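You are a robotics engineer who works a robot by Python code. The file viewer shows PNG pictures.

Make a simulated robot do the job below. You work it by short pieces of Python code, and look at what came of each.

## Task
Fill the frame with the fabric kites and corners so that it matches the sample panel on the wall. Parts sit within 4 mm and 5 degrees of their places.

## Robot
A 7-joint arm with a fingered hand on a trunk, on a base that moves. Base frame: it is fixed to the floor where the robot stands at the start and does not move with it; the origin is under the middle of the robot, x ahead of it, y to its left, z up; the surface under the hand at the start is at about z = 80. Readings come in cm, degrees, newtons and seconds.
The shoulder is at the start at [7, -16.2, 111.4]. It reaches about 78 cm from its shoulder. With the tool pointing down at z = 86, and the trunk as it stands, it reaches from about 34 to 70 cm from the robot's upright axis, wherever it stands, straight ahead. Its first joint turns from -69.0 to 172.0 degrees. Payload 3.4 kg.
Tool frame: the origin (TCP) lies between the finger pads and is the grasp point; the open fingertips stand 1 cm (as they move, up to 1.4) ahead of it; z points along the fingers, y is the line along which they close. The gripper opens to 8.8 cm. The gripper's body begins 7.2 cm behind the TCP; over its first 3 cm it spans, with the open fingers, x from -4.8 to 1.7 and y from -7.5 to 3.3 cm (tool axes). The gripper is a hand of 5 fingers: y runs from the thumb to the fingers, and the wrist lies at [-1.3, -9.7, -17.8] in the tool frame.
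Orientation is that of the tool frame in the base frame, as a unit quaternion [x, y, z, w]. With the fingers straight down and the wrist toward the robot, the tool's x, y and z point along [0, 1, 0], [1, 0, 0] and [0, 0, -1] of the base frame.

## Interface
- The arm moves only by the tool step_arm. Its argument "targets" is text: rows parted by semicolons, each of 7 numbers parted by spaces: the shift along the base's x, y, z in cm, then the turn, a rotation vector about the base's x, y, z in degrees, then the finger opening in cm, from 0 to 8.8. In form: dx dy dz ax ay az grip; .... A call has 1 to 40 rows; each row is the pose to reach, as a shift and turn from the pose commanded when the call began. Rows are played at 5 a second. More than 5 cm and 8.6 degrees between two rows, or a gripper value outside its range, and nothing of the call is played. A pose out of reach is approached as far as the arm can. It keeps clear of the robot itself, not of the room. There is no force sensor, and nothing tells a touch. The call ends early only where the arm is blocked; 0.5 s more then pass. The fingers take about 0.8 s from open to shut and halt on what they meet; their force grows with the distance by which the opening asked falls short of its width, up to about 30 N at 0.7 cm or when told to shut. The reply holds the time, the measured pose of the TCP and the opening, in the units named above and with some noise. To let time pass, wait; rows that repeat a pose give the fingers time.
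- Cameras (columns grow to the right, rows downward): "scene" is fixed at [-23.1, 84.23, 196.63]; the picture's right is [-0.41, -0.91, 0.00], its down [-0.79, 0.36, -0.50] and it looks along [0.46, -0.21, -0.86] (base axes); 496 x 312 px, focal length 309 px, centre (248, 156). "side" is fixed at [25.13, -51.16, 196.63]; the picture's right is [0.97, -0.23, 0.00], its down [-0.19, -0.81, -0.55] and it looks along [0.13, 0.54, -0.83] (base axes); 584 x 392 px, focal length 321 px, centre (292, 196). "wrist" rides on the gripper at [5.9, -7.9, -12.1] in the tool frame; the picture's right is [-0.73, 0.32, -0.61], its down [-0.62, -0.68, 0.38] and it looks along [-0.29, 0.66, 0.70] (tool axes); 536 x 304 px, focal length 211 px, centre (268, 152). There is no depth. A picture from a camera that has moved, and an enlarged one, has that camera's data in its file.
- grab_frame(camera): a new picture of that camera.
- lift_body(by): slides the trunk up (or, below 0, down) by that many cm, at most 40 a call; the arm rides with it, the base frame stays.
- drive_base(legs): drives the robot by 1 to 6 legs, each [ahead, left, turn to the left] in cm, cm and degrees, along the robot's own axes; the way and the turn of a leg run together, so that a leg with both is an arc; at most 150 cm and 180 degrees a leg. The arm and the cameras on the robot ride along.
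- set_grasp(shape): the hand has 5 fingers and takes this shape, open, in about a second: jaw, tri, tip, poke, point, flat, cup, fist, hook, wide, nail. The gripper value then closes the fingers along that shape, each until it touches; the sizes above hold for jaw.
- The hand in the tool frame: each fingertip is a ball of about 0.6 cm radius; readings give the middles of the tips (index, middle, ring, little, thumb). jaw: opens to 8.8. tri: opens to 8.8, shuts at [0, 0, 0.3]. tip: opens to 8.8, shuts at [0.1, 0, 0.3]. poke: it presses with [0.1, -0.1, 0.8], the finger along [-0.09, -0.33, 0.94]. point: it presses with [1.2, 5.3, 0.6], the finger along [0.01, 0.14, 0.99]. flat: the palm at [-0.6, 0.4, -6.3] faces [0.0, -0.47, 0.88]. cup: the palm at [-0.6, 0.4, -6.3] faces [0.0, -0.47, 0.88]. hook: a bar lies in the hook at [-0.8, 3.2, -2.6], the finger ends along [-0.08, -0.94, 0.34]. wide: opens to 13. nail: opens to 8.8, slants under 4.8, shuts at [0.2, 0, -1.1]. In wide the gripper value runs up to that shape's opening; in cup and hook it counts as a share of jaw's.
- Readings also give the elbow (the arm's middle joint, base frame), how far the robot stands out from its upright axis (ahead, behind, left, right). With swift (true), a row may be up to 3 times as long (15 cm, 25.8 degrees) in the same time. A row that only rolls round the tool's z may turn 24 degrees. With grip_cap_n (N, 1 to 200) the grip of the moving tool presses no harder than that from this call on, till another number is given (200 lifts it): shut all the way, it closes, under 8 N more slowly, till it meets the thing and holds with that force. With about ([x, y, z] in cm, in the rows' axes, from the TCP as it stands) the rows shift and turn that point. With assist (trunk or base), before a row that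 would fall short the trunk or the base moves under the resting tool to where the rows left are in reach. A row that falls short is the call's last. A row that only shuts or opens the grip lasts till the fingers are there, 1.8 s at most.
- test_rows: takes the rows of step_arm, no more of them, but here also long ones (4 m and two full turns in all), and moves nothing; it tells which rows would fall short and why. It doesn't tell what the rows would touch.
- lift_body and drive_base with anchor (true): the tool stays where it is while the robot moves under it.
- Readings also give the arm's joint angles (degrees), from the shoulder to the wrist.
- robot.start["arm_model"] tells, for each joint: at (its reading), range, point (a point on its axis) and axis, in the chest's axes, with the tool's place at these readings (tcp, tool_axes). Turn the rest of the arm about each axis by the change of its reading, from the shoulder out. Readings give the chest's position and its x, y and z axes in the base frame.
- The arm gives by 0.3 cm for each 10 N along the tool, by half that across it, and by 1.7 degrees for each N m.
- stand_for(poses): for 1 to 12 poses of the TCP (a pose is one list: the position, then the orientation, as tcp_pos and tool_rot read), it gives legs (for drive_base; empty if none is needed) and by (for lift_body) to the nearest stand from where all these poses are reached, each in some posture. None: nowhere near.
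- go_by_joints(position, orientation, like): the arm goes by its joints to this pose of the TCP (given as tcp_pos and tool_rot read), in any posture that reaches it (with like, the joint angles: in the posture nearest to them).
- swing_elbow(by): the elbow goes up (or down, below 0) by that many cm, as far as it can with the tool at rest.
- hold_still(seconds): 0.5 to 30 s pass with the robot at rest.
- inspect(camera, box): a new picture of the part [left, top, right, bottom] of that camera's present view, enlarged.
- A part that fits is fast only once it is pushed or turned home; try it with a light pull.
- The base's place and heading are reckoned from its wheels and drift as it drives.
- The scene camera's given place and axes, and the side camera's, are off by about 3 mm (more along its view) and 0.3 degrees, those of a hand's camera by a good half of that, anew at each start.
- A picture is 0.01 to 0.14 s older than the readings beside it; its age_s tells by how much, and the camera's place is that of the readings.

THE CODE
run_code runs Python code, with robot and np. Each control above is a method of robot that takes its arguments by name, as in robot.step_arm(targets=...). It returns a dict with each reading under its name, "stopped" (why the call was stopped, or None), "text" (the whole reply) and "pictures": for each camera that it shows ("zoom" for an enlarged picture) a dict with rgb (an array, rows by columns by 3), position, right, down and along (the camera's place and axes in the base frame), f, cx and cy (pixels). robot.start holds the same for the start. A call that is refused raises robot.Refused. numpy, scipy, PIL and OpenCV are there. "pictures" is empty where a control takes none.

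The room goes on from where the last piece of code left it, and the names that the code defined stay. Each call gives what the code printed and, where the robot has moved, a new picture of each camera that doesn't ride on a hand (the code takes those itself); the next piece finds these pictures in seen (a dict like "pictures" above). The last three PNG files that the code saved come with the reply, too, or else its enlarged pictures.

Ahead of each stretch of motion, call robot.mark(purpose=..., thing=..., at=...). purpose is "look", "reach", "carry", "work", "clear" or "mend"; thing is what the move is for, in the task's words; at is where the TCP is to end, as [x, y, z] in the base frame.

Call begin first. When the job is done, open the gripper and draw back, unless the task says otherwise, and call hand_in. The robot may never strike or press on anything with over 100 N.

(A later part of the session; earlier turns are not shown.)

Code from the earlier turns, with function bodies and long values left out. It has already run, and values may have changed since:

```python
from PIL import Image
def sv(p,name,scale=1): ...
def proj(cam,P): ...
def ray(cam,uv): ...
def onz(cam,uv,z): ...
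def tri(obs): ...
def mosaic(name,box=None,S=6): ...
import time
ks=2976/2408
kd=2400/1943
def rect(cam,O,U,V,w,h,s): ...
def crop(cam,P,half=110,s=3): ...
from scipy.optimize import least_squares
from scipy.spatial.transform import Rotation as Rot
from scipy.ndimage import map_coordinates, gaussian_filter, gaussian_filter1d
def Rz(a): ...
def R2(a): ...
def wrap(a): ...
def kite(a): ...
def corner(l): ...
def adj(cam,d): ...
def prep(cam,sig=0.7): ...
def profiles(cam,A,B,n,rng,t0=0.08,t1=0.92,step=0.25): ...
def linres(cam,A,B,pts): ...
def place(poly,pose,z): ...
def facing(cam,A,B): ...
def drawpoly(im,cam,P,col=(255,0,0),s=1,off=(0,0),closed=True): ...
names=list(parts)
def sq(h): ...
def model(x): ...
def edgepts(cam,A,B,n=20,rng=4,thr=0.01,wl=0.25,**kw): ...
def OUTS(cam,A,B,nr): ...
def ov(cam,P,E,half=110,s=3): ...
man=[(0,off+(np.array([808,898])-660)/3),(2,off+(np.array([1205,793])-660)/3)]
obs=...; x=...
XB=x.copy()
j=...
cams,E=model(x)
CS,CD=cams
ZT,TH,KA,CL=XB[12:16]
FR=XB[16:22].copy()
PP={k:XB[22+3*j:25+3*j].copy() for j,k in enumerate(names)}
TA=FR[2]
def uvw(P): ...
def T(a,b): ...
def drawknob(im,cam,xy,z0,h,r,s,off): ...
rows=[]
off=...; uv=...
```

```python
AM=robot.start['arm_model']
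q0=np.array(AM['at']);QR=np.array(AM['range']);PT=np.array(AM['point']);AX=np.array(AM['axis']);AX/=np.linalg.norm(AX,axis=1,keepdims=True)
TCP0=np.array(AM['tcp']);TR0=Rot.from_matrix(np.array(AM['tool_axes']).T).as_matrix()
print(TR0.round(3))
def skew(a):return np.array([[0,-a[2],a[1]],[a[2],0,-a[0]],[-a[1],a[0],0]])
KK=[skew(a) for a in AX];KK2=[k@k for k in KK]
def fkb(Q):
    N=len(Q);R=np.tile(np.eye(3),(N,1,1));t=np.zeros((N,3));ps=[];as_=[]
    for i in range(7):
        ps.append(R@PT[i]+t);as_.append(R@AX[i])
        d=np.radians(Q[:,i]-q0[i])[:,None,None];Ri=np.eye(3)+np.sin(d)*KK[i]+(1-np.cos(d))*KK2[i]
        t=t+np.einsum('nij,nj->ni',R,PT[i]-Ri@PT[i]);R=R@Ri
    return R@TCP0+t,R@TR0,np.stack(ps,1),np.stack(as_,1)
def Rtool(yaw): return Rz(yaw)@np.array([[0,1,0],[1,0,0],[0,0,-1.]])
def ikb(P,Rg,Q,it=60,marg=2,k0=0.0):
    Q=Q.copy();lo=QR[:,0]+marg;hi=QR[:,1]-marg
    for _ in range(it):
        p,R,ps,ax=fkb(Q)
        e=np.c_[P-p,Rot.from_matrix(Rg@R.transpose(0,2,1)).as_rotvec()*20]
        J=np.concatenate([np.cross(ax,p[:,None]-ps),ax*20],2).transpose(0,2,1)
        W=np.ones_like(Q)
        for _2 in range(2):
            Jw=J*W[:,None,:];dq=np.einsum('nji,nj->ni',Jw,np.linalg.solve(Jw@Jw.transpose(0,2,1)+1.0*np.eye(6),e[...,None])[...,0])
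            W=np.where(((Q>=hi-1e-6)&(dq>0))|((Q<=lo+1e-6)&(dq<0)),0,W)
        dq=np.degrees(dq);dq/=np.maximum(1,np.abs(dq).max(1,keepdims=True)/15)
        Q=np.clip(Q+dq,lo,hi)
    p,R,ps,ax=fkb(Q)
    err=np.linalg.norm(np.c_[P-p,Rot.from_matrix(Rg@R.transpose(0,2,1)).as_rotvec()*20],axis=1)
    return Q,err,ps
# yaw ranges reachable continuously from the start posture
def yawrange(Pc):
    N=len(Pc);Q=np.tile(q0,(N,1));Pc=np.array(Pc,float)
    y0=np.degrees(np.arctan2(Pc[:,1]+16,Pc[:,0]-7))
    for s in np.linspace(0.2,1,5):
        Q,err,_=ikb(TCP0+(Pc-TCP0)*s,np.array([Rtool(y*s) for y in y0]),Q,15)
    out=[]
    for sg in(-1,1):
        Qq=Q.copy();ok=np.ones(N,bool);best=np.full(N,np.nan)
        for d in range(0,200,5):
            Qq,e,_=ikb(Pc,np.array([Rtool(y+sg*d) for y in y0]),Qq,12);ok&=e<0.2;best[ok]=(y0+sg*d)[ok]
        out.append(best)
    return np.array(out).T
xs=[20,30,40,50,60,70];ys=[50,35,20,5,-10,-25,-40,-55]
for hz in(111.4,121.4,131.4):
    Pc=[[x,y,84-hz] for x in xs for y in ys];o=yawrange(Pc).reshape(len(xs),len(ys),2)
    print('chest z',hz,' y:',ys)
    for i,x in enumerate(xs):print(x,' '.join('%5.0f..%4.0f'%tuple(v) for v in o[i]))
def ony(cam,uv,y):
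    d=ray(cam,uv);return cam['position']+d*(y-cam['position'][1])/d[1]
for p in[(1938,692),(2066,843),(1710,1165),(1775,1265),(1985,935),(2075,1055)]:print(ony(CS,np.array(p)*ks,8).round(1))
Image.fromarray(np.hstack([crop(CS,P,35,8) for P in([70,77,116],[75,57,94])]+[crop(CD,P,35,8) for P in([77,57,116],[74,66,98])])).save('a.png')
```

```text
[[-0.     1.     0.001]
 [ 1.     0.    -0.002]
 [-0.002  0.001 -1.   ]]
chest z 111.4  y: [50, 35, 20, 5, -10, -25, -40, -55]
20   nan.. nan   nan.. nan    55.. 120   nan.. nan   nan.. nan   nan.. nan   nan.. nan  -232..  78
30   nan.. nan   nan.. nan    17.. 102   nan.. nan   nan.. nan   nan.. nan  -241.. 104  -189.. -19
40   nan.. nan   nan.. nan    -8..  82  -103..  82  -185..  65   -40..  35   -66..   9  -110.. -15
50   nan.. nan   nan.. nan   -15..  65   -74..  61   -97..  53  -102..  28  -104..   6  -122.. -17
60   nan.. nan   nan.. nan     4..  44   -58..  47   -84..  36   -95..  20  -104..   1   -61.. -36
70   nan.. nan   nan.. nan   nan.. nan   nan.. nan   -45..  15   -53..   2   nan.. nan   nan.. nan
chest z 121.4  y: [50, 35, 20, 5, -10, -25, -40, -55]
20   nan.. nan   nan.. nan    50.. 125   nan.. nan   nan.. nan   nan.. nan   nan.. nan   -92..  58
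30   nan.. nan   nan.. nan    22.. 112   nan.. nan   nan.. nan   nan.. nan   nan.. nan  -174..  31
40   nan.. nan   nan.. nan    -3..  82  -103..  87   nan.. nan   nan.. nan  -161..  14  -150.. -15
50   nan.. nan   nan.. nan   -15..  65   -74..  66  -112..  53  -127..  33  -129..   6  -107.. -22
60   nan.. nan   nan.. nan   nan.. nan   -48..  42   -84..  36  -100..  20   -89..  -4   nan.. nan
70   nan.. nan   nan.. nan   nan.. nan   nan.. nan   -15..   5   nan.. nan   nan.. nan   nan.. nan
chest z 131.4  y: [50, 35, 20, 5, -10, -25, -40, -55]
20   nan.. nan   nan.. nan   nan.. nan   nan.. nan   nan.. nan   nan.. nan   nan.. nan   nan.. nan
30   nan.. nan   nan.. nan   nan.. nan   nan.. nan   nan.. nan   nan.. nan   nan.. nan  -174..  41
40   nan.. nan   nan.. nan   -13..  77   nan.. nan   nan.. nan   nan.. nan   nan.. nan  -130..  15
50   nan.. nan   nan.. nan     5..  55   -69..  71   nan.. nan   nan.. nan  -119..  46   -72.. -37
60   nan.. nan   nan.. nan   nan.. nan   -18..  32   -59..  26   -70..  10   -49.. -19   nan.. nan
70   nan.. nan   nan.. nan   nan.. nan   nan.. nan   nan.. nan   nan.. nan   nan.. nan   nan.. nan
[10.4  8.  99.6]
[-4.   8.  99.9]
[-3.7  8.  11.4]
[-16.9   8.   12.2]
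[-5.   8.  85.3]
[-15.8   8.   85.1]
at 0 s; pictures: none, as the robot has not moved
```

```python
import inspect as pyi
print([m for m in dir(robot) if not m.startswith('_')])
def quat(yaw): return Rot.from_matrix(Rtool(yaw)).as_quat().round(5).tolist()
t0=time.time()
r=robot.test_rows(targets='-8 -10 -18 0 0 0 4; -8 -10 -18 0 0 -40 4; -8 -10 -18 0 0 -80 4; -8 -10 -18 0 0 -110 4;-8 -10 -18 0 0 -140 4');print(r,time.time()-t0)
r=robot.test_rows(targets='-8 -10 -18 0 0 0 4; -8 -10 -18 0 0 20 4; -8 -10 -18 0 0 40 4; -8 -10 -18 0 0 60 4;-8 -10 -18 0 0 80 4');print(r['text'])
for yw in(-20,-45,-70,-90,-110):
    r=robot.test_rows(targets=f'8.96 -30.9 -5 0 0 {yw} 4; 8.96 -30.9 -20.3 0 0 {yw} 4');print(yw,r['text'])
print(robot.stand_for(poses=[[67.3,-40.3,82]+quat(-50)]))
```

```text
['Refused', 'start']
{'stopped': None, 'text': 'would fall short: row 5 (row 5: joint 3, 6 at its end (1 is at the shoulder); short by 0.1 cm and 25.0 degrees; another posture of the arm reaches the last pose; with assist the robot looks for a place from which the rows are in reach)\nfingertips at the last pose, as now bent (base frame): [[46.8, -22.9, 84.2], [45.8, -21.9, 84.1], [44.9, -20.8, 84.4], [44.2, -19.7, 86.0], [54.0, -16.1, 84.3]]', 'would fall short': 'row 5 (row 5: joint 3, 6 at its end (1 is at the shoulder); short by 0.1 cm and 25.0 degrees; another posture of the arm reaches the last pose; with assist the robot looks for a place from which the rows are in reach)', 'fingertips at the last pose, as now bent (base frame)': [[46.8, -22.9, 84.2], [45.8, -21.9, 84.1], [44.9, -20.8, 84.4], [44.2, -19.7, 86.0], [54.0, -16.1, 84.3]], 'pictures': {}} 0.6846261024475098
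would fall short: row 4, 5 (row 4: joint 7 at its end (1 is at the shoulder); short by 0.2 cm and 17.0 degrees; another posture of the arm reaches the last pose; with assist the robot looks for a place from which the rows are in reach)
fingertips at the last pose, as now bent (base frame): [[50.6, -14.4, 84.2], [52.0, -14.6, 84.1], [53.3, -14.8, 84.4], [54.6, -15.2, 86.0], [49.3, -24.3, 84.3]]
-20 every row is in reach
fingertips at the last pose, as now bent (base frame): [[71.9, -41.4, 81.9], [71.6, -42.8, 81.8], [71.1, -44.1, 82.1], [70.4, -45.3, 83.7], [62.5, -38.5, 82.0]]
-45 every row is in reach
fingertips at the last pose, as now bent (base frame): [[71.0, -43.3, 81.9], [70.1, -44.4, 81.8], [69.1, -45.4, 82.1], [68.0, -46.2, 83.7], [63.6, -36.7, 82.0]]
-70 would fall short: row 1, 2 (row 1: the arm is stretched; short by 0.6 cm and 1.0 degrees; no clear posture reaches the last pose from here; it does with the base 10.0 cm ahead and 0.0 to the left; it does with the tool turned by [10.0, -28.0, 0.0] degrees about the base axes; with assist the robot looks for a place from which the rows are in reach)
fingertips at the last pose, as now bent (base frame): [[69.3, -44.7, 81.9], [68.0, -45.2, 81.8], [66.7, -45.7, 82.1], [65.4, -46.0, 83.7], [65.5, -35.5, 82.0]]
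-90 would fall short: row 1, 2 (row 1: joint 6 at its end (1 is at the shoulder); short by 3.8 cm and 10.0 degrees; no clear posture reaches the last pose from here; it does with the base 10.0 cm ahead and 0.0 to the left; with assist the robot looks for a place from which the rows are in reach)
fingertips at the last pose, as now bent (base frame): [[67.7, -45.1, 81.9], [66.3, -45.2, 81.8], [64.9, -45.2, 82.1], [63.6, -45.0, 83.7], [67.2, -35.2, 82.0]]
-110 would fall short: row 1, 2 (row 1: joint 3, 6 at its end (1 is at the shoulder); short by 7.6 cm and 26.0 degrees; no clear posture reaches the last pose from here; it does with the base 20.0 cm ahead and 0.0 to the left; with assist the robot looks for a place from which the rows are in reach)
fingertips at the last pose, as now bent (base frame): [[66.0, -45.0, 81.9], [64.6, -44.6, 81.8], [63.3, -44.1, 82.1], [62.1, -43.5, 83.7], [68.9, -35.5, 82.0]]
{'stopped': None, 'text': 'legs: [[7.5, -7.5, 0.0], [0.0, 0.0, 15.0]]\nby: 0.0', 'legs': [[7.5, -7.5, 0.0], [0.0, 0.0, 15.0]], 'by': 0.0, 'pictures': {}}
at 0 s; pictures: scene, side
```

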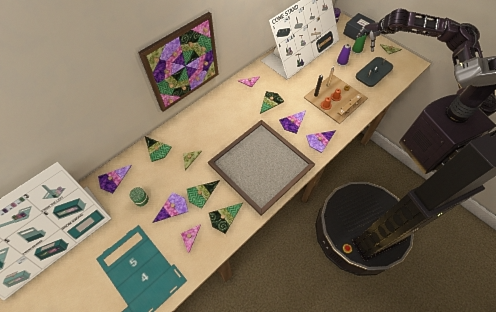

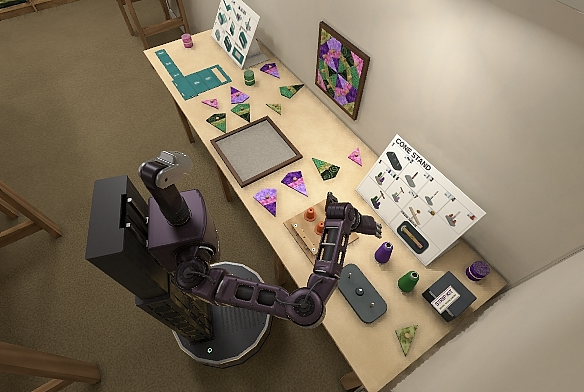

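View /workdir/runs/start0/a.png

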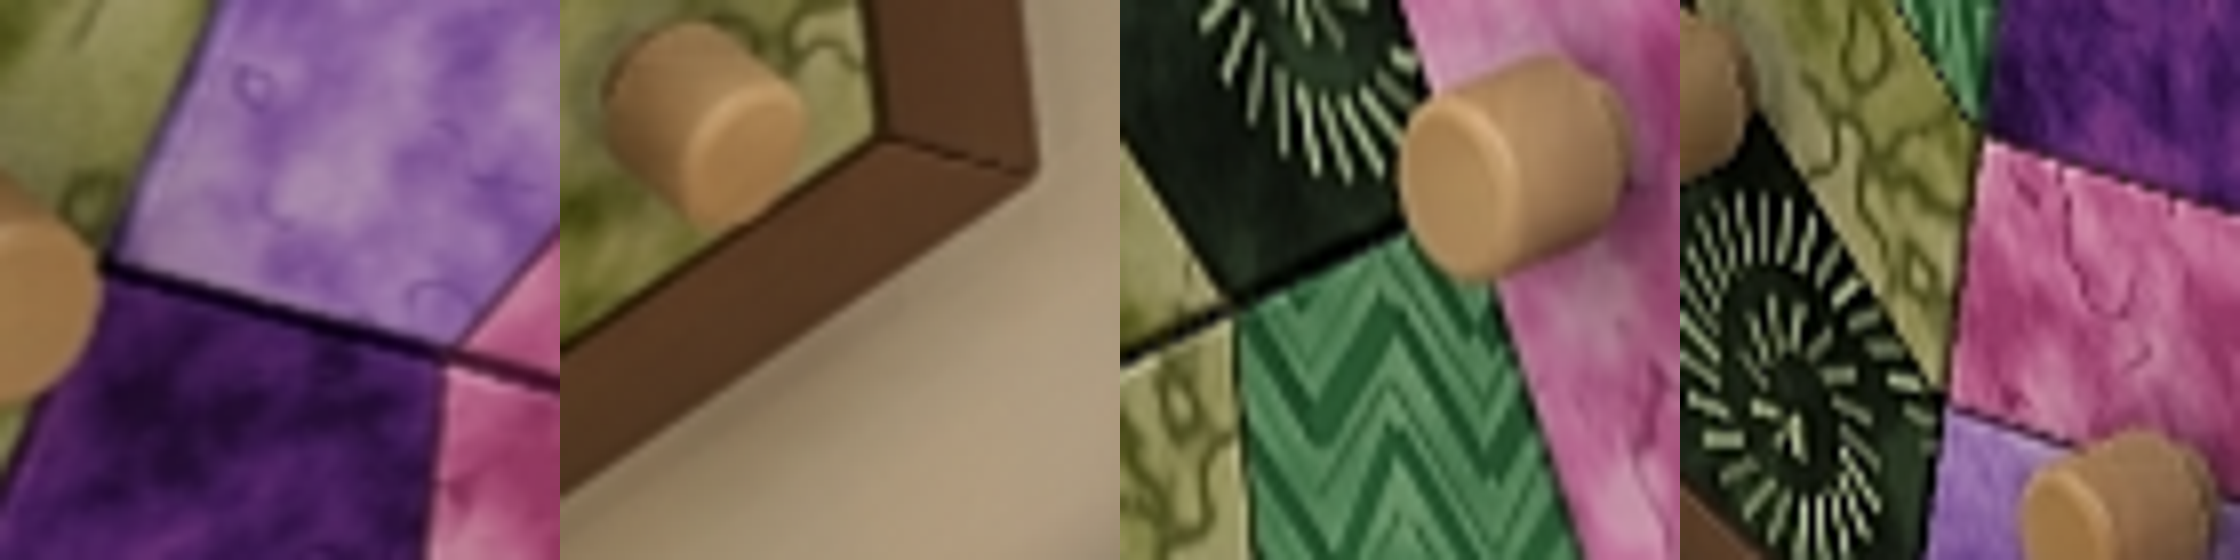

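```python
import re
P0=np.array(robot.start['tcp_pos'])
def short(r):
    s=r.get('would fall short')
    if not s: return None,''
    m=re.match(r'row (\d+)',s);w=re.search(r'\(row \d+: ([^;]*);',s)
    return int(m.group(1)),(w.group(1) if w else s)
def yr(x,y,hz):
    z=84-(hz-111.4);y0=round(np.degrees(np.arctan2(y+16,x-7))/10)*10-10
    d=np.array([x,y,z])-P0;o=[]
    for sg in(-1,1):
        ya=[y0+sg*10*i for i in range(16)]
        rows=[f'{d[0]:.1f} {d[1]:.1f} {d[2]:.1f} 0 0 {a} 4' for a in ya if abs(a)<180]
        n,w=short(robot.test_rows(targets=';'.join(rows)))
        if n==1: return 'none',w
        o.append(ya[len(rows)-1] if n is None else ya[n-2])
    return o,''
YM={}
t0=time.time()
xs=[15,25,35,45,55,65];ys=[35,20,5,-10,-25,-40,-55]
for hz in(111.4,123.4):
    print('chest z',hz,' y:',ys)
    for x_ in xs:
        s=''
        for y_ in ys:
            o,w=yr(x_,y_,hz);YM[hz,x_,y_]=(o,w);s+=('%5d..%4d'%tuple(o) if o!='none' else '    --     ')+' '
        print(x_,s)
print(time.time()-t0)
print({k:v[1][:30] for k,v in YM.items() if v[1]})
```

```text
chest z 111.4  y: [35, 20, 5, -10, -25, -40, -55]
15     --          --          --          --          --          --          --      
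25     --         30.. 130     --          --          --          --          --      
35     --          0..  90  -120.. 110     --          --        -50.. 100   -90.. -20 
45     --        -20..  80   -90..  90  -150..  60  -120..  40  -100..  10  -130.. -20 
55     --        -20..  60   -70..  60  -100..  40  -110..  30  -110..   0  -100.. -20 
65     --          --        -40..  40   -80..  30   -90..  10   -80.. -10     --      
chest z 123.4  y: [35, 20, 5, -10, -25, -40, -55]
15     --         60.. 130     --          --          --          --          --      
25     --         30.. 120     --          --          --          --       -170..  40 
35     --          0.. 110  -120..  30     --          --       -170..  50  -170.. -20 
45     --        -20..  70  -100..  90  -150..  70  -170..  40  -160..  10  -130.. -20 
55     --          0..  50   -70..  50  -100..  60  -120..  40  -120..   0   -70.. -30 
65     --          --        -10..  30   -60..  20   -70..  10   -50.. -20     --      
141.8706316947937
{(111.4, 15, 35): 'joint 2, 6 at its end (1 is at', (111.4, 15, 20): "the arm would meet the robot's", (111.4, 15, 5): 'joint 4 at its end (1 is at th', (111.4, 15, -10): 'joint 4 at its end (1 is at th', (111.4, 15, -25): 'joint 4, 6 at its end (1 is at', (111.4, 15, -40): 'joint 4, 6 at its end (1 is at', (111.4, 15, -55): 'joint 3, 6 at its end (1 is at', (111.4, 25, 35): "the arm would meet the robot's", (111.4, 25, 5): 'joint 4 at its end (1 is at th', (111.4, 25, -10): 'joint 4 at its end (1 is at th', (111.4, 25, -25): 'joint 4, 6 at its end (1 is at', (111.4, 25, -40): 'joint 3, 4, 6 at its end (1 is', (111.4, 25, -55): 'joint 3, 6 at its end (1 is at', (111.4, 35, 35): "the arm would meet the robot's", (111.4, 35, -10): 'joint 4 at its end (1 is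 at th', (111.4, 35, -25): 'joint 4, 6 at its end (1 is at', (111.4, 45, 35): 'joint 2 at its end (1 is at th', (111.4, 55, 35): 'joint 2 at its end (1 is at th', (111.4, 65, 35): 'joint 2 at its end (1 is at th', (111.4, 65, 20): 'joint 2 at its end (1 is at th', (111.4, 65, -55): 'the arm is stretched', (123.4, 15, 35): "the arm would meet the robot's", (123.4, 15, 5): 'joint 4 at its end (1 is at th', (123.4, 15, -10): 'joint 4 at its end (1 is at th', (123.4, 15, -25): 'joint 4, 6 at its end (1 is at', (123.4, 15, -40): 'joint 3, 4, 6 at its end (1 is', (123.4, 15, -55): 'joint 3, 6 at its end (1 is at', (123.4, 25, 35): "the arm would meet the robot's", (123.4, 25, 5): 'joint 5 at its end (1 is at th', (123.4, 25, -10): 'joint 4 at its end (1 is at th', (123.4, 25, -25): 'joint 4, 6 at its end (1 is at', (123.4, 25, -40): 'joint 3, 5 at its end (1 is at', (123.4, 35, 35): "the arm would meet the robot's", (123.4, 35, -10): 'joint 3, 5 at its end (1 is at', (123.4, 35, -25): 'joint 3, 5 at its end (1 is at', (123.4, 45, 35): "the arm would meet the robot's", (123.4, 55, 35): 'joint 2 at its end (1 is at th', (123.4, 65, 35): 'joint 2 at its end (1 is at th', (123.4, 65, 20): "the arm would meet the robot's", (123.4, 65, -55): 'the arm is stretched'}
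at 0 s; pictures: scene, side
```

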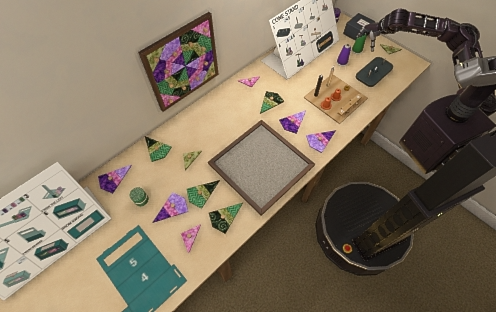

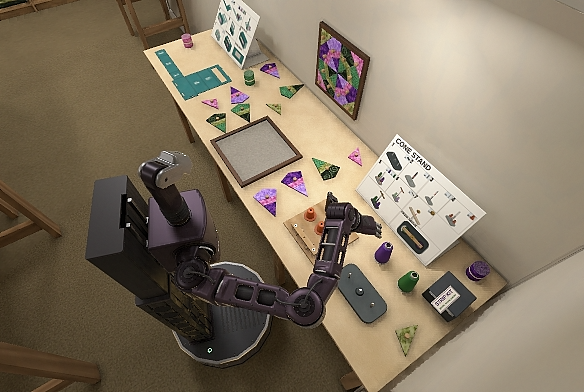

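```python
SH=PT[1].copy();WR=PT[5].copy();WT=TR0.T@(WR-TCP0);print('wrist in tool',WT)
def rotax(a,t):
    K=skew(a);t=np.asarray(t)[...,None,None];return np.eye(3)+np.sin(t)*K+(1-np.cos(t))*(K@K)
q4s=np.linspace(2,150,600);W4=np.einsum('nij,j->ni',rotax(AX[3],np.radians(q4s-q0[3])),WR-PT[3])+PT[3]-SH;D4=np.linalg.norm(W4,axis=1);i4=D4.argmax();print(D4.max(),q4s[i4],D4[-1])
# zero-ish reference frames for Euler splits
def euler_setup(a1,a2,a3):
    ph=np.arctan2(np.cross(a1,a3)@a2,a1@a3)   # a3 = rot(a2,ph) a1
    B=np.c_[np.cross(a2,a1),a2,a1];B=Rot.from_matrix(B).as_matrix();return ph,B
def euler_split(R,a1,a2,a3,sg):
    ph,B=euler_setup(a1,a2,a3)
    M=B.T@R@rotax(a2,ph)@B      # = Rz(d1) Ry(d2+ph) Rz(d3)
    b=sg*np.arccos(M[...,2,2].clip(-1,1));d1=np.arctan2(sg*M[...,1,2],sg*M[...,0,2]);d3=np.arctan2(sg*M[...,2,1],-sg*M[...,2,0])
    return np.degrees(d1),np.degrees(b-ph),np.degrees(d3)
sgS=np.sign(euler_setup(*AX[:3])[0]);sgW=np.sign(euler_setup(*AX[4:])[0])
SW=np.radians(np.arange(-60,61,5.))
def ika(P,Rg):
    P=np.atleast_2d(P);w=P+Rg@WT-SH;d=np.linalg.norm(w,axis=1)
    q4=np.interp(-d,-D4[i4:],q4s[i4:]);R4=rotax(AX[3],np.radians(q4-q0[3]));w0=R4@(WR-PT[3])+PT[3]-SH
    def fr(a,b):
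        a=a/np.linalg.norm(a,axis=-1,keepdims=True);b=b-(b*a).sum(-1,keepdims=True)*a;b=b/np.linalg.norm(b,axis=-1,keepdims=True);return np.stack([a,b,np.cross(a,b)],-1)
    F0=fr(w0,np.tile(AX[3],(len(P),1)));F1=fr(w,np.tile([0,0,1.],(len(P),1)))
    Rs=F1[:,None]@rotax(np.array([1.,0,0]),SW-0.35)[None]@F0.transpose(0,2,1)[:,None]
    a=euler_split(Rs,*AX[:3],sgS)
    Rw=(Rs@R4[:,None]).transpose(0,1,3,2)@(Rg@TR0.T)[:,None]
    b=euler_split(Rw,*AX[4:],sgW)
    Q=np.stack([a[0],a[1],a[2],np.tile((q4-q0[3])[:,None],(1,len(SW))),b[0],b[1],b[2]],-1)+q0
    Q=wrap(Q);Q[...,4]=(Q[...,4]+270)%360-270;Q[...,6]=(Q[...,6]+270)%360-270
    el=Rs@(PT[3]-SH)+SH
    mg=np.minimum(Q-QR[:,0],QR[:,1]-Q);mg[...,5]*=2;mg[...,1]-=5
    m=np.minimum(mg.min(-1),((D4.max()-d)*5)[:,None])
    return Q,m,el
Q,m,el=ika(TCP0,TR0[None]);i=np.abs(Q[0]-q0).sum(1).argmin();print(np.degrees(SW[i]),Q[0,i].round(1),m[0].round(0))
Rtb=lambda ys: rotax(np.array([0,0,1.]),np.radians(ys))@Rtool(0)
YA=np.arange(-180,180,5.)
def marg(p,st,z=84):
    # p: table-frame xy; st: (u,v,heading,chest z) ; margins over table-frame yaws YA
    pb=R2(-st[2])@(np.asarray(p[:2])-np.asarray(st[:2]))
    Q,m,el=ika(np.tile([pb[0],pb[1],z-st[3]],(len(YA),1)),Rtb(YA-st[2]))
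    m=np.where(el[...,2]+st[3]<98,-50,m)
    return m.max(1)
for hz,x_,y_ in[(111.4,45,-10),(111.4,55,5),(111.4,65,-25),(123.4,55,-40),(111.4,45,20)]:
    m=marg([x_,y_],(0,0,0,hz));print(YA[m>0].min(),YA[m>0].max(),m.max().round(0),YA[m.argmax()],YM[hz,x_,y_][0])
FC=uvw(FR[:2])
slotang={'NNE':157.5,'SSW':-22.5,'ENE':112.5,'WSW':-67.5,'ESE':67.5,'WNW':-112.5,'SSE':22.5,'NNW':-157.5,'TL':45,'BR':-135,'TR':-45,'BL':135}
def slotT(s):
    a=slotang[s];r=-9.8 if len(s)==3 else 16.25
    return FC+r*np.array([np.cos(np.radians(a)),np.sin(np.radians(a))])
opts={'P1':('NNW','SSE'),'P2':('WNW','ESE'),'G1':('NNE','SSW'),'G2':('ENE','WSW'),'pk':('BL','TR'),'gr':('TL','BR')}
PTb={k:np.r_[uvw(PP[k][:2]),wrap(PP[k][2]-TA)] for k in names}
LEGS=np.array([[37.5,-62],[37.5,4.2],[37.5,75.5],[37.5,143]])
def okstand(st):
    if np.linalg.norm(LEGS-np.array(st[:2]),axis=1).min()<33.5:return False
    c=np.array([[-3,10],[-3,-10],[-24,11],[-24,-11]])@R2(st[2]).T+st[:2]
    return c[:,0].max()<24 and st[0]<=20
t0=time.time()
stands=[(u,v,h,hz) for u in range(-8,21,4) for v in range(4,90,4) for h in range(-30,91,10) for hz in(111.4,118) if okstand((u,v,h,hz))]
print(len(stands))
# lookup table in shoulder-relative grid
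gx=np.arange(0,84,2.);gy=np.arange(-80,50,2.)
LUT={hz:np.array([[marg([a,b],(0,0,0,hz)) for b in gy] for a in gx]) for hz in(111.4,118)}
print(time.time()-t0)
```

```text
wrist in tool [ -1.25908229  -9.69259965 -17.77746112]
57.28680711023196 11.636060100166945 20.788821759529363
25.0 [  96.5   35.   -82.    95.1 -115.6   82.6 -120. ] [-19. -16. -12.  -8.  -4.   0.   5.   9.  14.  19.  24.  30.  34.  27.
  19.  11.   4.  -3. -10. -17. -24. -30. -36. -42. -47.]
-175.0 175.0 32.0 125.0 [-150, 60]
-65.0 120.0 39.0 35.0 [-70, 60]
-85.0 15.0 37.0 -15.0 [-90, 10]
-110.0 45.0 37.0 -10.0 [-120, 0]
-5.0 135.0 21.0 60.0 [-20, 80]
2846
19.797438621520996
at 0 s; pictures: none, as the robot has not moved
```

```python
def marg(p,st,z=84):
    pb=R2(-st[2])@(np.asarray(p[:2])-np.asarray(st[:2]))
    Q,m,el=ika(np.tile([pb[0],pb[1],z-st[3]],(len(YA),1)),Rtb(YA-st[2]))
    m=np.where((el[...,2]+st[3]<100)|(Q[...,6]>40)|(Q[...,4]>20),-50,m)
    return m.max(1)
for hz,x_,y_ in[(111.4,45,-10),(111.4,55,5),(111.4,65,-25),(123.4,55,-40),(111.4,45,20),(111.4,35,5)]:
    m=marg([x_,y_],(0,0,0,hz));print(YA[m>0].min(),YA[m>0].max(),m.max().round(0),YA[m.argmax()],YM[hz,x_,y_][0])
LUT={hz:np.array([[marg([a,b],(0,0,0,hz)) for b in gy] for a in gx]) for hz in(111.4,118)}
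ST=np.array(stands)
def mlut(p):
    d=np.asarray(p[:2])-ST[:,:2];h=np.radians(ST[:,2]);bx=d[:,0]*np.cos(h)+d[:,1]*np.sin(h);by=-d[:,0]*np.sin(h)+d[:,1]*np.cos(h)
    ix=np.round((bx-gx[0])/2).astype(int);iy=np.round((by-gy[0])/2).astype(int);ok=(ix>=0)&(ix<len(gx))&(iy>=0)&(iy<len(gy))&(np.hypot(bx,by)>31)
    ix=ix.clip(0,len(gx)-1);iy=iy.clip(0,len(gy)-1)
    M=np.where((ST[:,3]==118)[:,None],LUT[118][ix,iy],LUT[111.4][ix,iy])
    idx=(np.arange(72)[None]-np.round(ST[:,2]/5).astype(int)[:,None])%72
    M=np.take_along_axis(M,idx,1);M[~ok]=-99;return M
MG={k:mlut(PTb[k]) for k in names};MP={s:mlut(slotT(s)) for s in slotang}
def pairm(k,s,ig=None,ip=None):
    d=wrap(slotang[s]-PTb[k][2]);n=int(round(d/5))
    A=MG[k] if ig is None else MG[k][ig][None];B=MP[s] if ip is None else MP[s][ip][None]
    M=np.minimum(A,np.roll(B,-n,1));return M.max(1),YA[M.argmax(1)],d
for k in names:
    for s in opts[k[:2]]:
        m,y,d=pairm(k,s);i=m.argmax();print(k,s,round(d),'best',m[i].round(0),ST[i],y[i],'n>8:',(m>8).sum())
def group(L,top=6):
    ms=[pairm(k,s) for k,s in L];m=np.min([a[0] for a in ms],0)
    for i in np.argsort(-m)[:top]:print(ST[i],m[i].round(0),[(k,int(a[0][i]),int(a[1][i])) for (k,s),a in zip(L,ms)])
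    print()
group([('P1a','NNW'),('P2a','ESE'),('G1a','NNE')])
group([('P1a','NNW'),('P2a','ESE'),('G1a','NNE'),('pkA','BL')])
group([('P1b','SSE'),('G2b','ENE'),('G1b','SSW'),('grA','TL'),('pkB','TR')])
group([('P1b','SSE'),('G2b','ENE'),('G1b','SSW'),('grA','TL'),('pkB','TR'),('G2a','WSW')])
group([('P2b','WNW'),('G2a','WSW')])
```

```text
-175.0 175.0 24.0 45.0 [-150, 60]
-65.0 55.0 39.0 35.0 [-70, 60]
-85.0 15.0 37.0 -15.0 [-90, 10]
-110.0 0.0 37.0 -10.0 [-120, 0]
-5.0 75.0 21.0 60.0 [-20, 80]
-175.0 90.0 19.0 85.0 [-120, 110]
P1a NNW -57 best 23.0 [ -4.  36.  10. 118.] 30.0 n>8: 573
P1a SSE 123 best 20.0 [ -4.  68. -10. 118.] -105.0 n>8: 530
P2a WNW -24 best 31.0 [ -4.  20.  40. 118.] 35.0 n>8: 865
P2a ESE 156 best 18.0 [  0.  68.  30. 118.] -65.0 n>8: 296
G1a NNE 57 best 40.0 [ -4.   24.   40.  111.4] -15.0 n>8: 967
G1a SSW -123 best 16.0 [  8.   44.   10.  111.4] 0.0 n>8: 196
G2a ENE 112 best 17.0 [ 16.  48.  40. 118.] 25.0 n>8: 15
G2a WSW -68 best 10.0 [ 16.   36.   50.  111.4] 5.0 n>8: 1
P2b WNW -24 best -0.0 [  4.   84.   50.  111.4] -10.0 n>8: 0
P2b ESE 156 best -18.0 [  4.  80.  40. 118.] 20.0 n>8: 0
P1b NNW 115 best 18.0 [  8.  28.  90. 118.] 70.0 n>8: 159
P1b SSE -65 best 34.0 [ -8.  88.  10. 118.] -10.0 n>8: 333
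G2b ENE -153 best 18.0 [ -8.  60.  60. 118.] 25.0 n>8: 261
G2b WSW 27 best 36.0 [ -8.   72.    0.  111.4] -15.0 n>8: 1020
G1b NNE -109 best 31.0 [ -8.  52.  40. 118.] 70.0 n>8: 1022
G1b SSW 71 best 26.0 [  0.  20.  50. 118.] 25.0 n>8: 684
pkA BL -15 best 16.0 [ 12.   32.   50.  111.4] -70.0 n>8: 19
pkA TR 165 best 17.0 [ 16.  32.  60. 118.] -15.0 n>8: 38
grA TL 32 best 38.0 [  4.   72.   10.  111.4] -20.0 n>8: 856
grA BR -148 best 18.0 [  0.  84.  30. 118.] -10.0 n>8: 114
pkB BL 107 best 17.0 [ -8.  60.  60. 118.] 70.0 n>8: 330
pkB TR -73 best 42.0 [ -8.   56.   30.  111.4] 55.0 n>8: 740
grB TL -71 best -50.0 [ -8.    4.    0.  111.4] -115.0 n>8: 0
grB BR 109 best 22.0 [  4.    4.   20.  111.4] -65.0 n>8: 11
[  4.  36.   0. 118.] 12.0 [('P1a', 15, 40), ('P2a', 12, 35), ('G1a', 24, -15)]
[  4.  28.  10. 118.] 12.0 [('P1a', 11, 55), ('P2a', 11, 45), ('G1a', 34, -5)]
[  0.  36.  10. 118.] 11.0 [('P1a', 15, 25), ('P2a', 11, 30), ('G1a', 19, -15)]
[  0.  28.  20. 118.] 11.0 [('P1a', 11, 45), ('P2a', 11, 40), ('G1a', 34, -10)]
[  4.  32.   0. 118.] 11.0 [('P1a', 12, 45), ('P2a', 11, 35), ('G1a', 26, -10)]
[  0.  32.  20. 118.] 11.0 [('P1a', 11, 30), ('P2a', 11, 35), ('G1a', 35, -15)]

[  8.  28.  40. 118.] 7.0 [('P1a', 14, 135), ('P2a', 7, 100), ('G1a', 27, 10), ('pkA', 6, -15)]
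[  8.  24.  40. 118.] 7.0 [('P1a', 13, 135), ('P2a', 7, 95), ('G1a', 28, 15), ('pkA', 6, 5)]
[  8.   24.   40.  111.4] 6.0 [('P1a', 5, 135), ('P2a', 6, 105), ('G1a', 25, 10), ('pkA', 7, 5)]
[ 12.  28.  40. 118.] 3.0 [('P1a', 6, 145), ('P2a', 3, 130), ('G1a', 20, 15), ('pkA', 5, -70)]
[ 12.   32.   30.  111.4] 3.0 [('P1a', 8, 135), ('P2a', 5, 100), ('G1a', 18, 10), ('pkA', 3, -65)]
[  8.   32.   30.  111.4] 3.0 [('P1a', 9, 130), ('P2a', 3, 100), ('G1a', 22, 5), ('pkA', 3, -5)]

[ -4.  48.  60. 118.] 12.0 [('P1b', 11, -20), ('G2b', 12, 65), ('G1b', 16, 80), ('grA', 21, 0), ('pkB', 20, 65)]
[  0.  76.  30. 118.] 11.0 [('P1b', 16, -25), ('G2b', 12, 45), ('G1b', 11, 55), ('grA', 30, -25), ('pkB', 15, 50)]
[ -4.  72.  30. 118.] 11.0 [('P1b', 15, 40), ('G2b', 11, 45), ('G1b', 11, 30), ('grA', 12, -10), ('pkB', 18, 50)]
[ -4.  60.  50. 118.] 11.0 [('P1b', 17, -25), ('G2b', 11, 55), ('G1b', 11, 70), ('grA', 27, -15), ('pkB', 20, 55)]
[  0.  80.  30. 118.] 11.0 [('P1b', 16, 25), ('G2b', 13, 30), ('G1b', 10, 40), ('grA', 25, -30), ('pkB', 15, 40)]
[  0.  56.  50. 118.] 10.0 [('P1b', 10, -35), ('G2b', 14, 65), ('G1b', 15, 80), ('grA', 24, -5), ('pkB', 18, 65)]

[  8.  56.  40. 118.] -3.0 [('P1b', 2, -60), ('G2b', 8, 80), ('G1b', 3, 80), ('grA', 22, 10), ('pkB', 14, 70), ('G2a', -3, -15)]
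[  4.   84.   30.  111.4] -3.0 [('P1b', 1, 0), ('G2b', 9, 30), ('G1b', 6, 120), ('grA', 21, -50), ('pkB', -1, 45), ('G2a', -3, -10)]
[  4.   68.   40.  111.4] -4.0 [('P1b', -1, -75), ('G2b', 12, 25), ('G1b', -3, 90), ('grA', 15, -35), ('pkB', 6, 60), ('G2a', 0, -10)]
[  4.   64.   50.  111.4] -4.0 [('P1b', -4, 40), ('G2b', -1, 10), ('G1b', -3, 125), ('grA', 6, -35), ('pkB', 3, 25), ('G2a', -1, -15)]
[  4.   72.   40.  111.4] -4.0 [('P1b', -4, 15), ('G2b', 11, 10), ('G1b', 0, 115), ('grA', 15, -30), ('pkB', 4, 55), ('G2a', -1, -5)]
[  4.   76.   40.  111.4] -4.0 [('P1b', -4, 5), ('G2b', 12, 10), ('G1b', -1, 150), ('grA', 10, -35), ('pkB', 0, -50), ('G2a', 0, -5)]

[  4.   84.   40.  111.4] -5.0 [('P2b', -4, 5), ('G2a', -2, -35)]
[ 12.   52.   70.  111.4] -6.0 [('P2b', -6, 35), ('G2a', 0, -65)]
[ 12.   52.   80.  111.4] -6.0 [('P2b', -6, 15), ('G2a', -6, -10)]
[  4.  84.  50. 118.] -9.0 [('P2b', -5, 0), ('G2a', -8, -5)]
[  4.   88.   40.  111.4] -9.0 [('P2b', -6, 0), ('G2a', -8, -35)]
[  4.   80.   40.  111.4] -9.0 [('P2b', -9, 5), ('G2a', 1, -10)]
at 0 s; pictures: none, as the robot has not moved
```

```python
GX,GY=np.meshgrid(gx,gy,indexing='ij');DIR=np.degrees(np.arctan2(GY+16,GX-7));REL=wrap(YA[None,None]-DIR[...,None])
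for hz in LUT: LUT[hz]=np.where((REL<-120)|(REL>75),-60,LUT[hz])
MG={k:mlut(PTb[k]) for k in names};MP={s:mlut(slotT(s)) for s in slotang}
def pairm(k,s,ig=None,ip=None):
    d=wrap(slotang[s]-PTb[k][2]);n=int(round(d/5))
    A=MG[k] if ig is None else MG[k][ig][None];B=MP[s] if ip is None else MP[s][ip][None]
    M=np.minimum(A,np.roll(B,-n,1));return M.max(1),YA[M.argmax(1)],d
for k in names:
    for s in opts[k[:2]]:
        m,y,d=pairm(k,s);i=m.argmax();print(k,s,round(d),'best',m[i].round(0),ST[i],y[i],'n>8:',(m>8).sum())
group([('P1a','NNW'),('P2a','ESE'),('G1a','NNE')])
group([('P1a','NNW'),('G1a','NNE')],3)
group([('G1a','NNE'),('pkA','BL')],3)
group([('P1b','SSE'),('G2b','ENE'),('G1b','SSW'),('grA','TL'),('pkB','TR')])
group([('P1b','SSE'),('G2b','WSW'),('G1b','SSW'),('grA','TL'),('pkB','TR')])
for k in('P2b','G2a','pkA'):
    m=MG[k].max(1);ii=np.where(m>20)[0];print(k,len(ii),[tuple(ST[i].astype(int).tolist()) for i in ii[np.argsort(ST[ii,0])][:25]])
```

```text
P1a NNW -57 best 23.0 [ -4.  36.  10. 118.] 30.0 n>8: 424
P1a SSE 123 best 20.0 [ -4.  68. -10. 118.] -105.0 n>8: 426
P2a WNW -24 best 31.0 [ -4.  20.  40. 118.] 35.0 n>8: 799
P2a ESE 156 best 17.0 [ -8.   8.  90. 118.] -115.0 n>8: 84
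G1a NNE 57 best 40.0 [ -4.   24.   40.  111.4] -15.0 n>8: 967
G1a SSW -123 best 9.0 [  8.  24.  70. 118.] -120.0 n>8: 1
G2a ENE 112 best -16.0 [ 16.   44.   50.  111.4] -65.0 n>8: 0
G2a WSW -68 best 8.0 [ 16.   36.   50.  111.4] 10.0 n>8: 0
P2b WNW -24 best -0.0 [  4.   84.   50.  111.4] -10.0 n>8: 0
P2b ESE 156 best -19.0 [ 16.   48.   50.  111.4] 45.0 n>8: 0
P1b NNW 115 best 4.0 [ 12.  40.  50. 118.] -30.0 n>8: 0
P1b SSE -65 best 34.0 [ -8.  88.  10. 118.] -10.0 n>8: 333
G2b ENE -153 best 18.0 [ -8.  60.  60. 118.] 25.0 n>8: 204
G2b WSW 27 best 36.0 [ -8.   72.    0.  111.4] -15.0 n>8: 1020
G1b NNE -109 best 31.0 [ -8.  52.  40. 118.] 70.0 n>8: 996
G1b SSW 71 best 26.0 [  0.  20.  50. 118.] 25.0 n>8: 517
pkA BL -15 best 12.0 [ 12.   32.   50.  111.4] -30.0 n>8: 14
pkA TR 165 best 5.0 [ 20.  36.  30. 118.] -105.0 n>8: 0
grA TL 32 best 38.0 [  4.   72.   10.  111.4] -20.0 n>8: 856
grA BR -148 best 18.0 [  0.  84.  30. 118.] -10.0 n>8: 78
pkB BL 107 best 14.0 [ -4.  40.  50. 118.] -15.0 n>8: 45
pkB TR -73 best 42.0 [ -8.   56.   30.  111.4] 55.0 n>8: 740
grB TL -71 best -50.0 [  0.   36.  -20.  111.4] 5.0 n>8: 0
grB BR 109 best 22.0 [  4.    4.   20.  111.4] -65.0 n>8: 11
[ -8.  12.  80. 118.] 9.0 [('P1a', 9, 20), ('P2a', 10, -100), ('G1a', 20, -10)]
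[ -8.  16.  80. 118.] 9.0 [('P1a', 8, 10), ('P2a', 14, -110), ('G1a', 12, -15)]
[ -8.   8.  90. 118.] 9.0 [('P1a', 8, 25), ('P2a', 16, -115), ('G1a', 12, -10)]
[ -8.  28.  70. 118.] 8.0 [('P1a', 8, 5), ('P2a', 10, -120), ('G1a', 11, -25)]
[  0.  36.  10. 118.] 8.0 [('P1a', 15, 25), ('P2a', 8, -85), ('G1a', 19, -15)]
[  4.  36. -10. 118.] 8.0 [('P1a', 9, 40), ('P2a', 8, -90), ('G1a', 16, -15)]

[ -4.  16.  30. 118.] 17.0 [('P1a', 17, 65), ('G1a', 21, -5)]
[  0.  28.  10. 118.] 17.0 [('P1a', 16, 50), ('G1a', 20, -10)]
[  0.  32.  10. 118.] 16.0 [('P1a', 16, 45), ('G1a', 16, -15)]

[  8.   32.   40.  111.4] 12.0 [('G1a', 17, 5), ('pkA', 11, -30)]
[  8.   24.   50.  111.4] 11.0 [('G1a', 16, 5), ('pkA', 10, 0)]
[ 12.  32.  50. 118.] 10.0 [('G1a', 13, 5), ('pkA', 9, -30)]

[  4.  68.   0. 118.] 8.0 [('P1b', 13, 55), ('G2b', 7, 55), ('G1b', 8, -55), ('grA', 14, 0), ('pkB', 29, 65)]
[  4.  72.   0. 118.] 8.0 [('P1b', 16, 55), ('G2b', 9, 50), ('G1b', 7, -75), ('grA', 16, -5), ('pkB', 25, 60)]
[  4.  72. -10. 118.] 7.0 [('P1b', 13, 50), ('G2b', 9, 50), ('G1b', 8, -40), ('grA', 7, -5), ('pkB', 28, 60)]
[  0.  68.  10. 118.] 7.0 [('P1b', 11, 50), ('G2b', 7, 50), ('G1b', 7, -70), ('grA', 6, 0), ('pkB', 28, 60)]
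[  4.  64.   0. 118.] 7.0 [('P1b', 7, 55), ('G2b', 6, 55), ('G1b', 8, -25), ('grA', 11, 5), ('pkB', 25, 65)]
[  4.  76.   0. 118.] 7.0 [('P1b', 22, 50), ('G2b', 11, 45), ('G1b', 6, -90), ('grA', 17, -10), ('pkB', 22, 55)]

[  4.   80.  -10.  111.4] 10.0 [('P1b', 25, 40), ('G2b', 25, -10), ('G1b', 9, -90), ('grA', 12, -15), ('pkB', 17, 35)]
[  4.   76.  -10.  111.4] 10.0 [('P1b', 19, 40), ('G2b', 21, 0), ('G1b', 12, -60), ('grA', 9, -10), ('pkB', 24, 35)]
[  4.   72.  -10.  111.4] 9.0 [('P1b', 12, 50), ('G2b', 21, 5), ('G1b', 9, -40), ('grA', 15, -5), ('pkB', 29, 55)]
[  4.   72.    0.  111.4] 9.0 [('P1b', 12, 55), ('G2b', 16, 5), ('G1b', 8, -50), ('grA', 24, -10), ('pkB', 27, 60)]
[  4.  68.   0. 118.] 8.0 [('P1b', 13, 55), ('G2b', 20, 15), ('G1b', 8, -55), ('grA', 14, 0), ('pkB', 29, 65)]
[ -4.   64.   20.  111.4] 8.0 [('P1b', 11, 45), ('G2b', 18, 10), ('G1b', 7, -40), ('grA', 7, 0), ('pkB', 37, 55)]

P2b 0 []
G2a 45 [(8, 48, 80, 111), (8, 52, 80, 111), (8, 56, 60, 111), (8, 56, 70, 111), (8, 56, 80, 111), (8, 56, 80, 118), (12, 40, 80, 111), (12, 40, 90, 111), (12, 44, 70, 111), (12, 44, 70, 118), (12, 44, 80, 111), (12, 44, 80, 118), (12, 44, 90, 111), (12, 44, 90, 118), (12, 48, 50, 111), (12, 48, 60, 111), (12, 48, 70, 111), (12, 48, 70, 118), (12, 48, 80, 111), (12, 48, 80, 118), (12, 48, 90, 111), (12, 48, 90, 118), (12, 52, 50, 111), (12, 52, 60, 111), (12, 52, 60, 118)]
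pkA 80 [(8, 24, 40, 111), (8, 24, 50, 111), (8, 24, 60, 111), (8, 28, 50, 111), (12, 28, 30, 111), (12, 28, 40, 111), (12, 28, 40, 118), (12, 28, 50, 111), (12, 28, 50, 118), (12, 28, 60, 111), (12, 28, 60, 118), (12, 28, 70, 118), (12, 32, 30, 111), (12, 32, 40, 111), (12, 32, 40, 118), (12, 32, 50, 111), (12, 32, 50, 118), (12, 32, 60, 111), (12, 32, 60, 118), (12, 32, 70, 118), (12, 36, 40, 111), (12, 36, 50, 111), (12, 36, 60, 111), (12, 36, 60, 118), (16, 32, 10, 111)]
at 0 s; pictures: none, as the robot has not moved
```

```python
for hz in(115,):
    L=np.array([[marg([a,b],(0,0,0,hz)) for b in gy] for a in gx]);LUT[hz]=np.where((REL<-120)|(REL>75),-60,L)
def mlut(p,ST,hz):
    d=np.asarray(p[:2])-ST[:,:2];h=np.radians(ST[:,2]);bx=d[:,0]*np.cos(h)+d[:,1]*np.sin(h);by=-d[:,0]*np.sin(h)+d[:,1]*np.cos(h)
    fx=(bx-gx[0])/2;fy=(by-gy[0])/2;ok=(fx>=0)&(fx<len(gx)-1)&(fy>=0)&(fy<len(gy)-1)&(np.hypot(bx,by)>32)
    ix=fx.astype(int).clip(0,len(gx)-2);iy=fy.astype(int).clip(0,len(gy)-2);a=(fx-ix)[:,None];b=(fy-iy)[:,None];L=LUT[hz]
    M=L[ix,iy]*(1-a)*(1-b)+L[ix+1,iy]*a*(1-b)+L[ix,iy+1]*(1-a)*b+L[ix+1,iy+1]*a*b
    idx=(np.arange(72)[None]-np.round(ST[:,2]/5).astype(int)[:,None])%72
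    M=np.take_along_axis(M,idx,1);M[~ok]=-99;return M.astype(np.float32)
ST=np.array([(0,0,-20)]+[(u,v,h) for u in range(-12,21,2) for v in range(0,96,3) for h in range(-30,81,10) if okstand((u,v,h,0))],float)
ylim={'P2b':(-15,50),'G2a':(-60,60),'pkA':(-45,45),'grB':(-75,-25)}
import random,itertools
def search(hz,n,iters=40000,seed=0):
    rnd=random.Random(seed)
    MG={k:mlut(PTb[k],ST,hz) for k in names};MG['grB'][0]=mlut(PTb['grB'],ST[:1],111.4)[0]
    for k,(a,b) in ylim.items():MG[k][:,(YA<a)|(YA>b)]=-99
    MP={s:mlut(slotT(s),ST,hz) for s in slotang}
    ops={(k,s):np.roll(MP[s],-int(round(wrap(slotang[s]-PTb[k][2])/5)),1) for k in names for s in opts[k[:2]]}
    fixed=[('P1a','NNW'),('P1b','SSE'),('P2a','ESE'),('P2b','WNW'),('G1a','NNE'),('G1b','SSW'),('pkA','BL'),('pkB','TR'),('grA','TL')]
    from scipy.optimize import linear_sum_assignment as lsa
    def ev(ch,detail=False):
        best=None
        for g in([('G2a','WSW'),('G2b','ENE')],[('G2a','ENE'),('G2b','WSW')]):
            L=fixed+g;C=np.zeros((11,11+n-1));I=[]
            for i,(k,s) in enumerate(L):
                A=MG[k][ch];B=ops[k,s][ch];mi=np.minimum(A,B).max(1);mt=np.minimum(A[:-1],B[1:]).max(1)
                C[i,:]=-200;C[i,i]=mi.max();C[i,11:]=mt;I.append(mi.argmax())
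            K=np.log1p(np.exp((16-C)/3));r_,c_=lsa(K);cost=K[r_,c_].sum()
            if best is None or cost<best[0]:best=(cost,[(L[i],(I[i],I[i]) if c<11 else (c-11,c-10),int(C[i,c])) for i,c in zip(r_,c_)])
        m0=np.minimum(MG['grB'][0],ops['grB','BR'][ch[0]]).max()
        S=ST[[0]+list(ch)];D=np.diff(S,axis=0);dc=(np.hypot(D[:,0],D[:,1]).sum()+0.5*np.abs(D[:,2]).sum())/80
        c=best[0]+np.log1p(np.exp((16-m0)/3))+dc
        return (c,best[1],m0,dc) if detail else c
    from scipy.spatial import cKDTree
    tr=cKDTree(ST*[1,1,.4])
    init=[(0,30,10),(10,30,40),(12,48,60),(4,80,40),(0,72,10),(0,60,30),(0,60,10)][:n]
    ch=[int(tr.query(np.array(p)*[1,1,.4])[1]) for p in init];c=ev(ch);bb=(c,ch)
    for it in range(iters):
        Tm=2*(1-it/iters)**2+0.01;c2=list(ch);i=rnd.randrange(n)
        if rnd.random()<0.1:j=rnd.randrange(n);c2[i],c2[j]=c2[j],c2[i]
        elif rnd.random()<0.2:c2[i]=rnd.randrange(1,len(ST))
        else:c2[i]=int(tr.query(ST[ch[i]]*[1,1,.4]+np.array([rnd.gauss(0,4) for _ in range(3)]))[1])
        e=ev(c2)
        if e<c or rnd.random()<np.exp((c-e)/Tm):
            ch,c=c2,e
            if c<bb[0]:bb=(c,ch)
    c,L,m0,dc=ev(bb[1],True);print(hz,n,round(c,2),'drive',round(dc*80),ST[bb[1]].astype(int).tolist(),'grB',int(m0));print('  ',[(a[0],a[1],int(b[0]),int(b[1]),m) for a,b,m in sorted(L,key=lambda t:t[1])])
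t0=time.time()
for hz in(111.4,115,118):
    for n in(5,6):search(hz,n,25000)
print(time.time()-t0)
```

```text
111.4 5 19.45 drive 235 [[-4, 3, 0], [2, 78, 0], [8, 93, 30], [6, 18, 50], [-4, 9, 80]] grB 4
   [('P1a', 'NNW', 0, 1, 30), ('P1b', 'SSE', 1, 1, 21), ('pkB', 'TR', 1, 1, 23), ('grA', 'TL', 1, 1, 16), ('G2b', 'WSW', 1, 1, 22), ('P2b', 'WNW', 2, 2, 4), ('G2a', 'ENE', 2, 3, 4), ('G1a', 'NNE', 3, 3, 28), ('G1b', 'SSW', 3, 3, 17), ('pkA', 'BL', 3, 3, 10), ('P2a', 'ESE', 4, 4, 11)]
111.4 6 13.35 drive 313 [[-6, 45, 0], [6, 18, 20], [8, 93, 50], [4, 81, 0], [14, 51, 50], [6, 18, 50]] grB 3
   [('P1a', 'NNW', 0, 0, 17), ('P2a', 'ESE', 0, 1, 18), ('G1a', 'NNE', 1, 1, 34), ('P2b', 'WNW', 2, 3, 23), ('P1b', 'SSE', 3, 3, 20), ('pkB', 'TR', 3, 3, 17), ('grA', 'TL', 3, 3, 24), ('G2b', 'WSW', 3, 3, 20), ('G2a', 'ENE', 4, 5, 14), ('G1b', 'SSW', 5, 5, 17), ('pkA', 'BL', 5, 5, 10)]
115 5 17.55 drive 256 [[-6, 42, 10], [10, 24, 10], [4, 78, 0], [8, 93, 40], [6, 18, 50]] grB 4
   [('P1a', 'NNW', 0, 0, 19), ('P2a', 'ESE', 0, 1, 17), ('G1a', 'NNE', 1, 1, 29), ('P1b', 'SSE', 2, 2, 22), ('pkB', 'TR', 2, 2, 23), ('grA', 'TL', 2, 2, 22), ('G2b', 'WSW', 2, 2, 21), ('P2b', 'WNW', 3, 3, 7), ('G2a', 'ENE', 3, 4, 5), ('G1b', 'SSW', 4, 4, 20), ('pkA', 'BL', 4, 4, 8)]
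115 6 14.84 drive 322 [[-4, 27, 40], [8, 93, 40], [18, 33, 20], [-8, 87, 10], [4, 69, 10], [-4, 30, 10]] grB 4
   [('G1a', 'NNE', 0, 0, 33), ('G1b', 'SSW', 0, 0, 21), ('P2b', 'WNW', 1, 1, 7), ('G2a', 'ENE', 1, 2, 5), ('pkA', 'BL', 2, 3, 27), ('P1b', 'SSE', 3, 3, 32), ('G2b', 'WSW', 3, 3, 33), ('pkB', 'TR', 3, 4, 33), ('grA', 'TL', 4, 4, 32), ('P2a', 'ESE', 4, 5, 21), ('P1a', 'NNW', 5, 5, 17)]
118 5 14.07 drive 273 [[-4, 15, 80], [16, 48, 60], [8, 21, 50], [8, 93, 60], [4, 75, 0]] grB 4
   [('P2a', 'ESE', 0, 0, 14), ('G1b', 'SSW', 0, 0, 22), ('G2a', 'ENE', 1, 2, 17), ('G1a', 'NNE', 2, 2, 25), ('pkA', 'BL', 2, 2, 8), ('G2b', 'WSW', 2, 2, 23), ('P2b', 'WNW', 3, 4, 18), ('P1a', 'NNW', 4, 4, 10), ('P1b', 'SSE', 4, 4, 20), ('pkB', 'TR', 4, 4, 23), ('grA', 'TL', 4, 4, 18)]
118 6 10.92 drive 311 [[-4, 15, 80], [14, 45, 80], [16, 30, 10], [8, 93, 0], [8, 93, 60], [-4, 63, 0]] grB 4
   [('P2a', 'ESE', 0, 0, 14), ('G1b', 'SSW', 0, 0, 22), ('G2a', 'ENE', 1, 2, 17), ('G1a', 'NNE', 2, 2, 26), ('pkA', 'BL', 2, 3, 17), ('P1b', 'SSE', 3, 3, 24), ('grA', 'TL', 3, 3, 24), ('P2b', 'WNW', 4, 5, 18), ('P1a', 'NNW', 5, 5, 16), ('pkB', 'TR', 5, 5, 20), ('G2b', 'WSW', 5, 5, 29)]
88.9268696308136
at 0 s; pictures: none, as the robot has not moved
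```

```python
for p in[(2408,1125),(1800,672),(2230,1000)]:print('skirting foot',uvw(onz(CS,np.array(p)*ks,0)).round(1))
for p in[(1800,618),(2408,1062)]:print('skirting top z=8,10',uvw(onz(CS,np.array(p)*ks,8)).round(1),uvw(onz(CS,np.array(p)*ks,10)).round(1))
sd=robot.start['pictures']['side']
for p in[(58,230),(98,378)]:print('trestle',uvw(onz(sd,p,0)).round(1))
robot.mark(purpose='reach',thing='green corner',at=[67.3,-40.3,82.1])
r=robot.set_grasp(shape='tri');print(r['text'])
w=robot.grab_frame(camera='wrist');print(w['text']);sv(w['pictures']['wrist'],'a.png',2)
z=robot.inspect(camera='scene',box=[335,0,418,52])['pictures']['zoom'];sv(z,'b.png',2)
z=robot.inspect(camera='side',box=[310,185,407,250])['pictures']['zoom'];sv(z,'c.png',2)
```

```text
skirting foot [-61.7 -66.9   0. ]
skirting foot [ 35.7 -68.6   0. ]
skirting foot [-37.  -66.3   0. ]
skirting top z=8,10 [ 40.3 -70.5   8. ] [ 40.  -68.9  10. ]
skirting top z=8,10 [-55.2 -68.7   8. ] [-54.6 -67.1  10. ]
trestle [-72.9 116.9   0. ]
trestle [-72.7  11.4   0. ]
t: 0.9
tcp_pos: [58.4, -9.4, 102.36]
tool_rot: [0.707, 0.707, -0.001, 0.0]
grip_width: 8.63
shape: tri
fingertips: [[0.73, 4.9, 0.2], [-0.69, 5.0, 0.23], [-2.04, -0.7, -4.13], [-3.08, -0.72, -4.66], [0.03, -5.05, 0.1]]
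joint angles: [98.6, 35.0, -84.9, 94.9, -114.1, 80.8, -119.3]
elbow: [33.55, -31.55, 115.47]
trunk travel left (down, up): [-60.0, 34.0]
robot x, y, heading: [-0.17, 0.23, -0.3]
stands out: [64.8, 26.1, 26.1, 38.3]
chest position: [0.13, -0.14, 111.45]
chest axes: [[1.0, 0.0, -0.001], [0.0, 1.0, 0.0014], [0.001, -0.0014, 1.0]]
taken
at 1 s; pictures: scene, side, a.png, b.png, c.png
```

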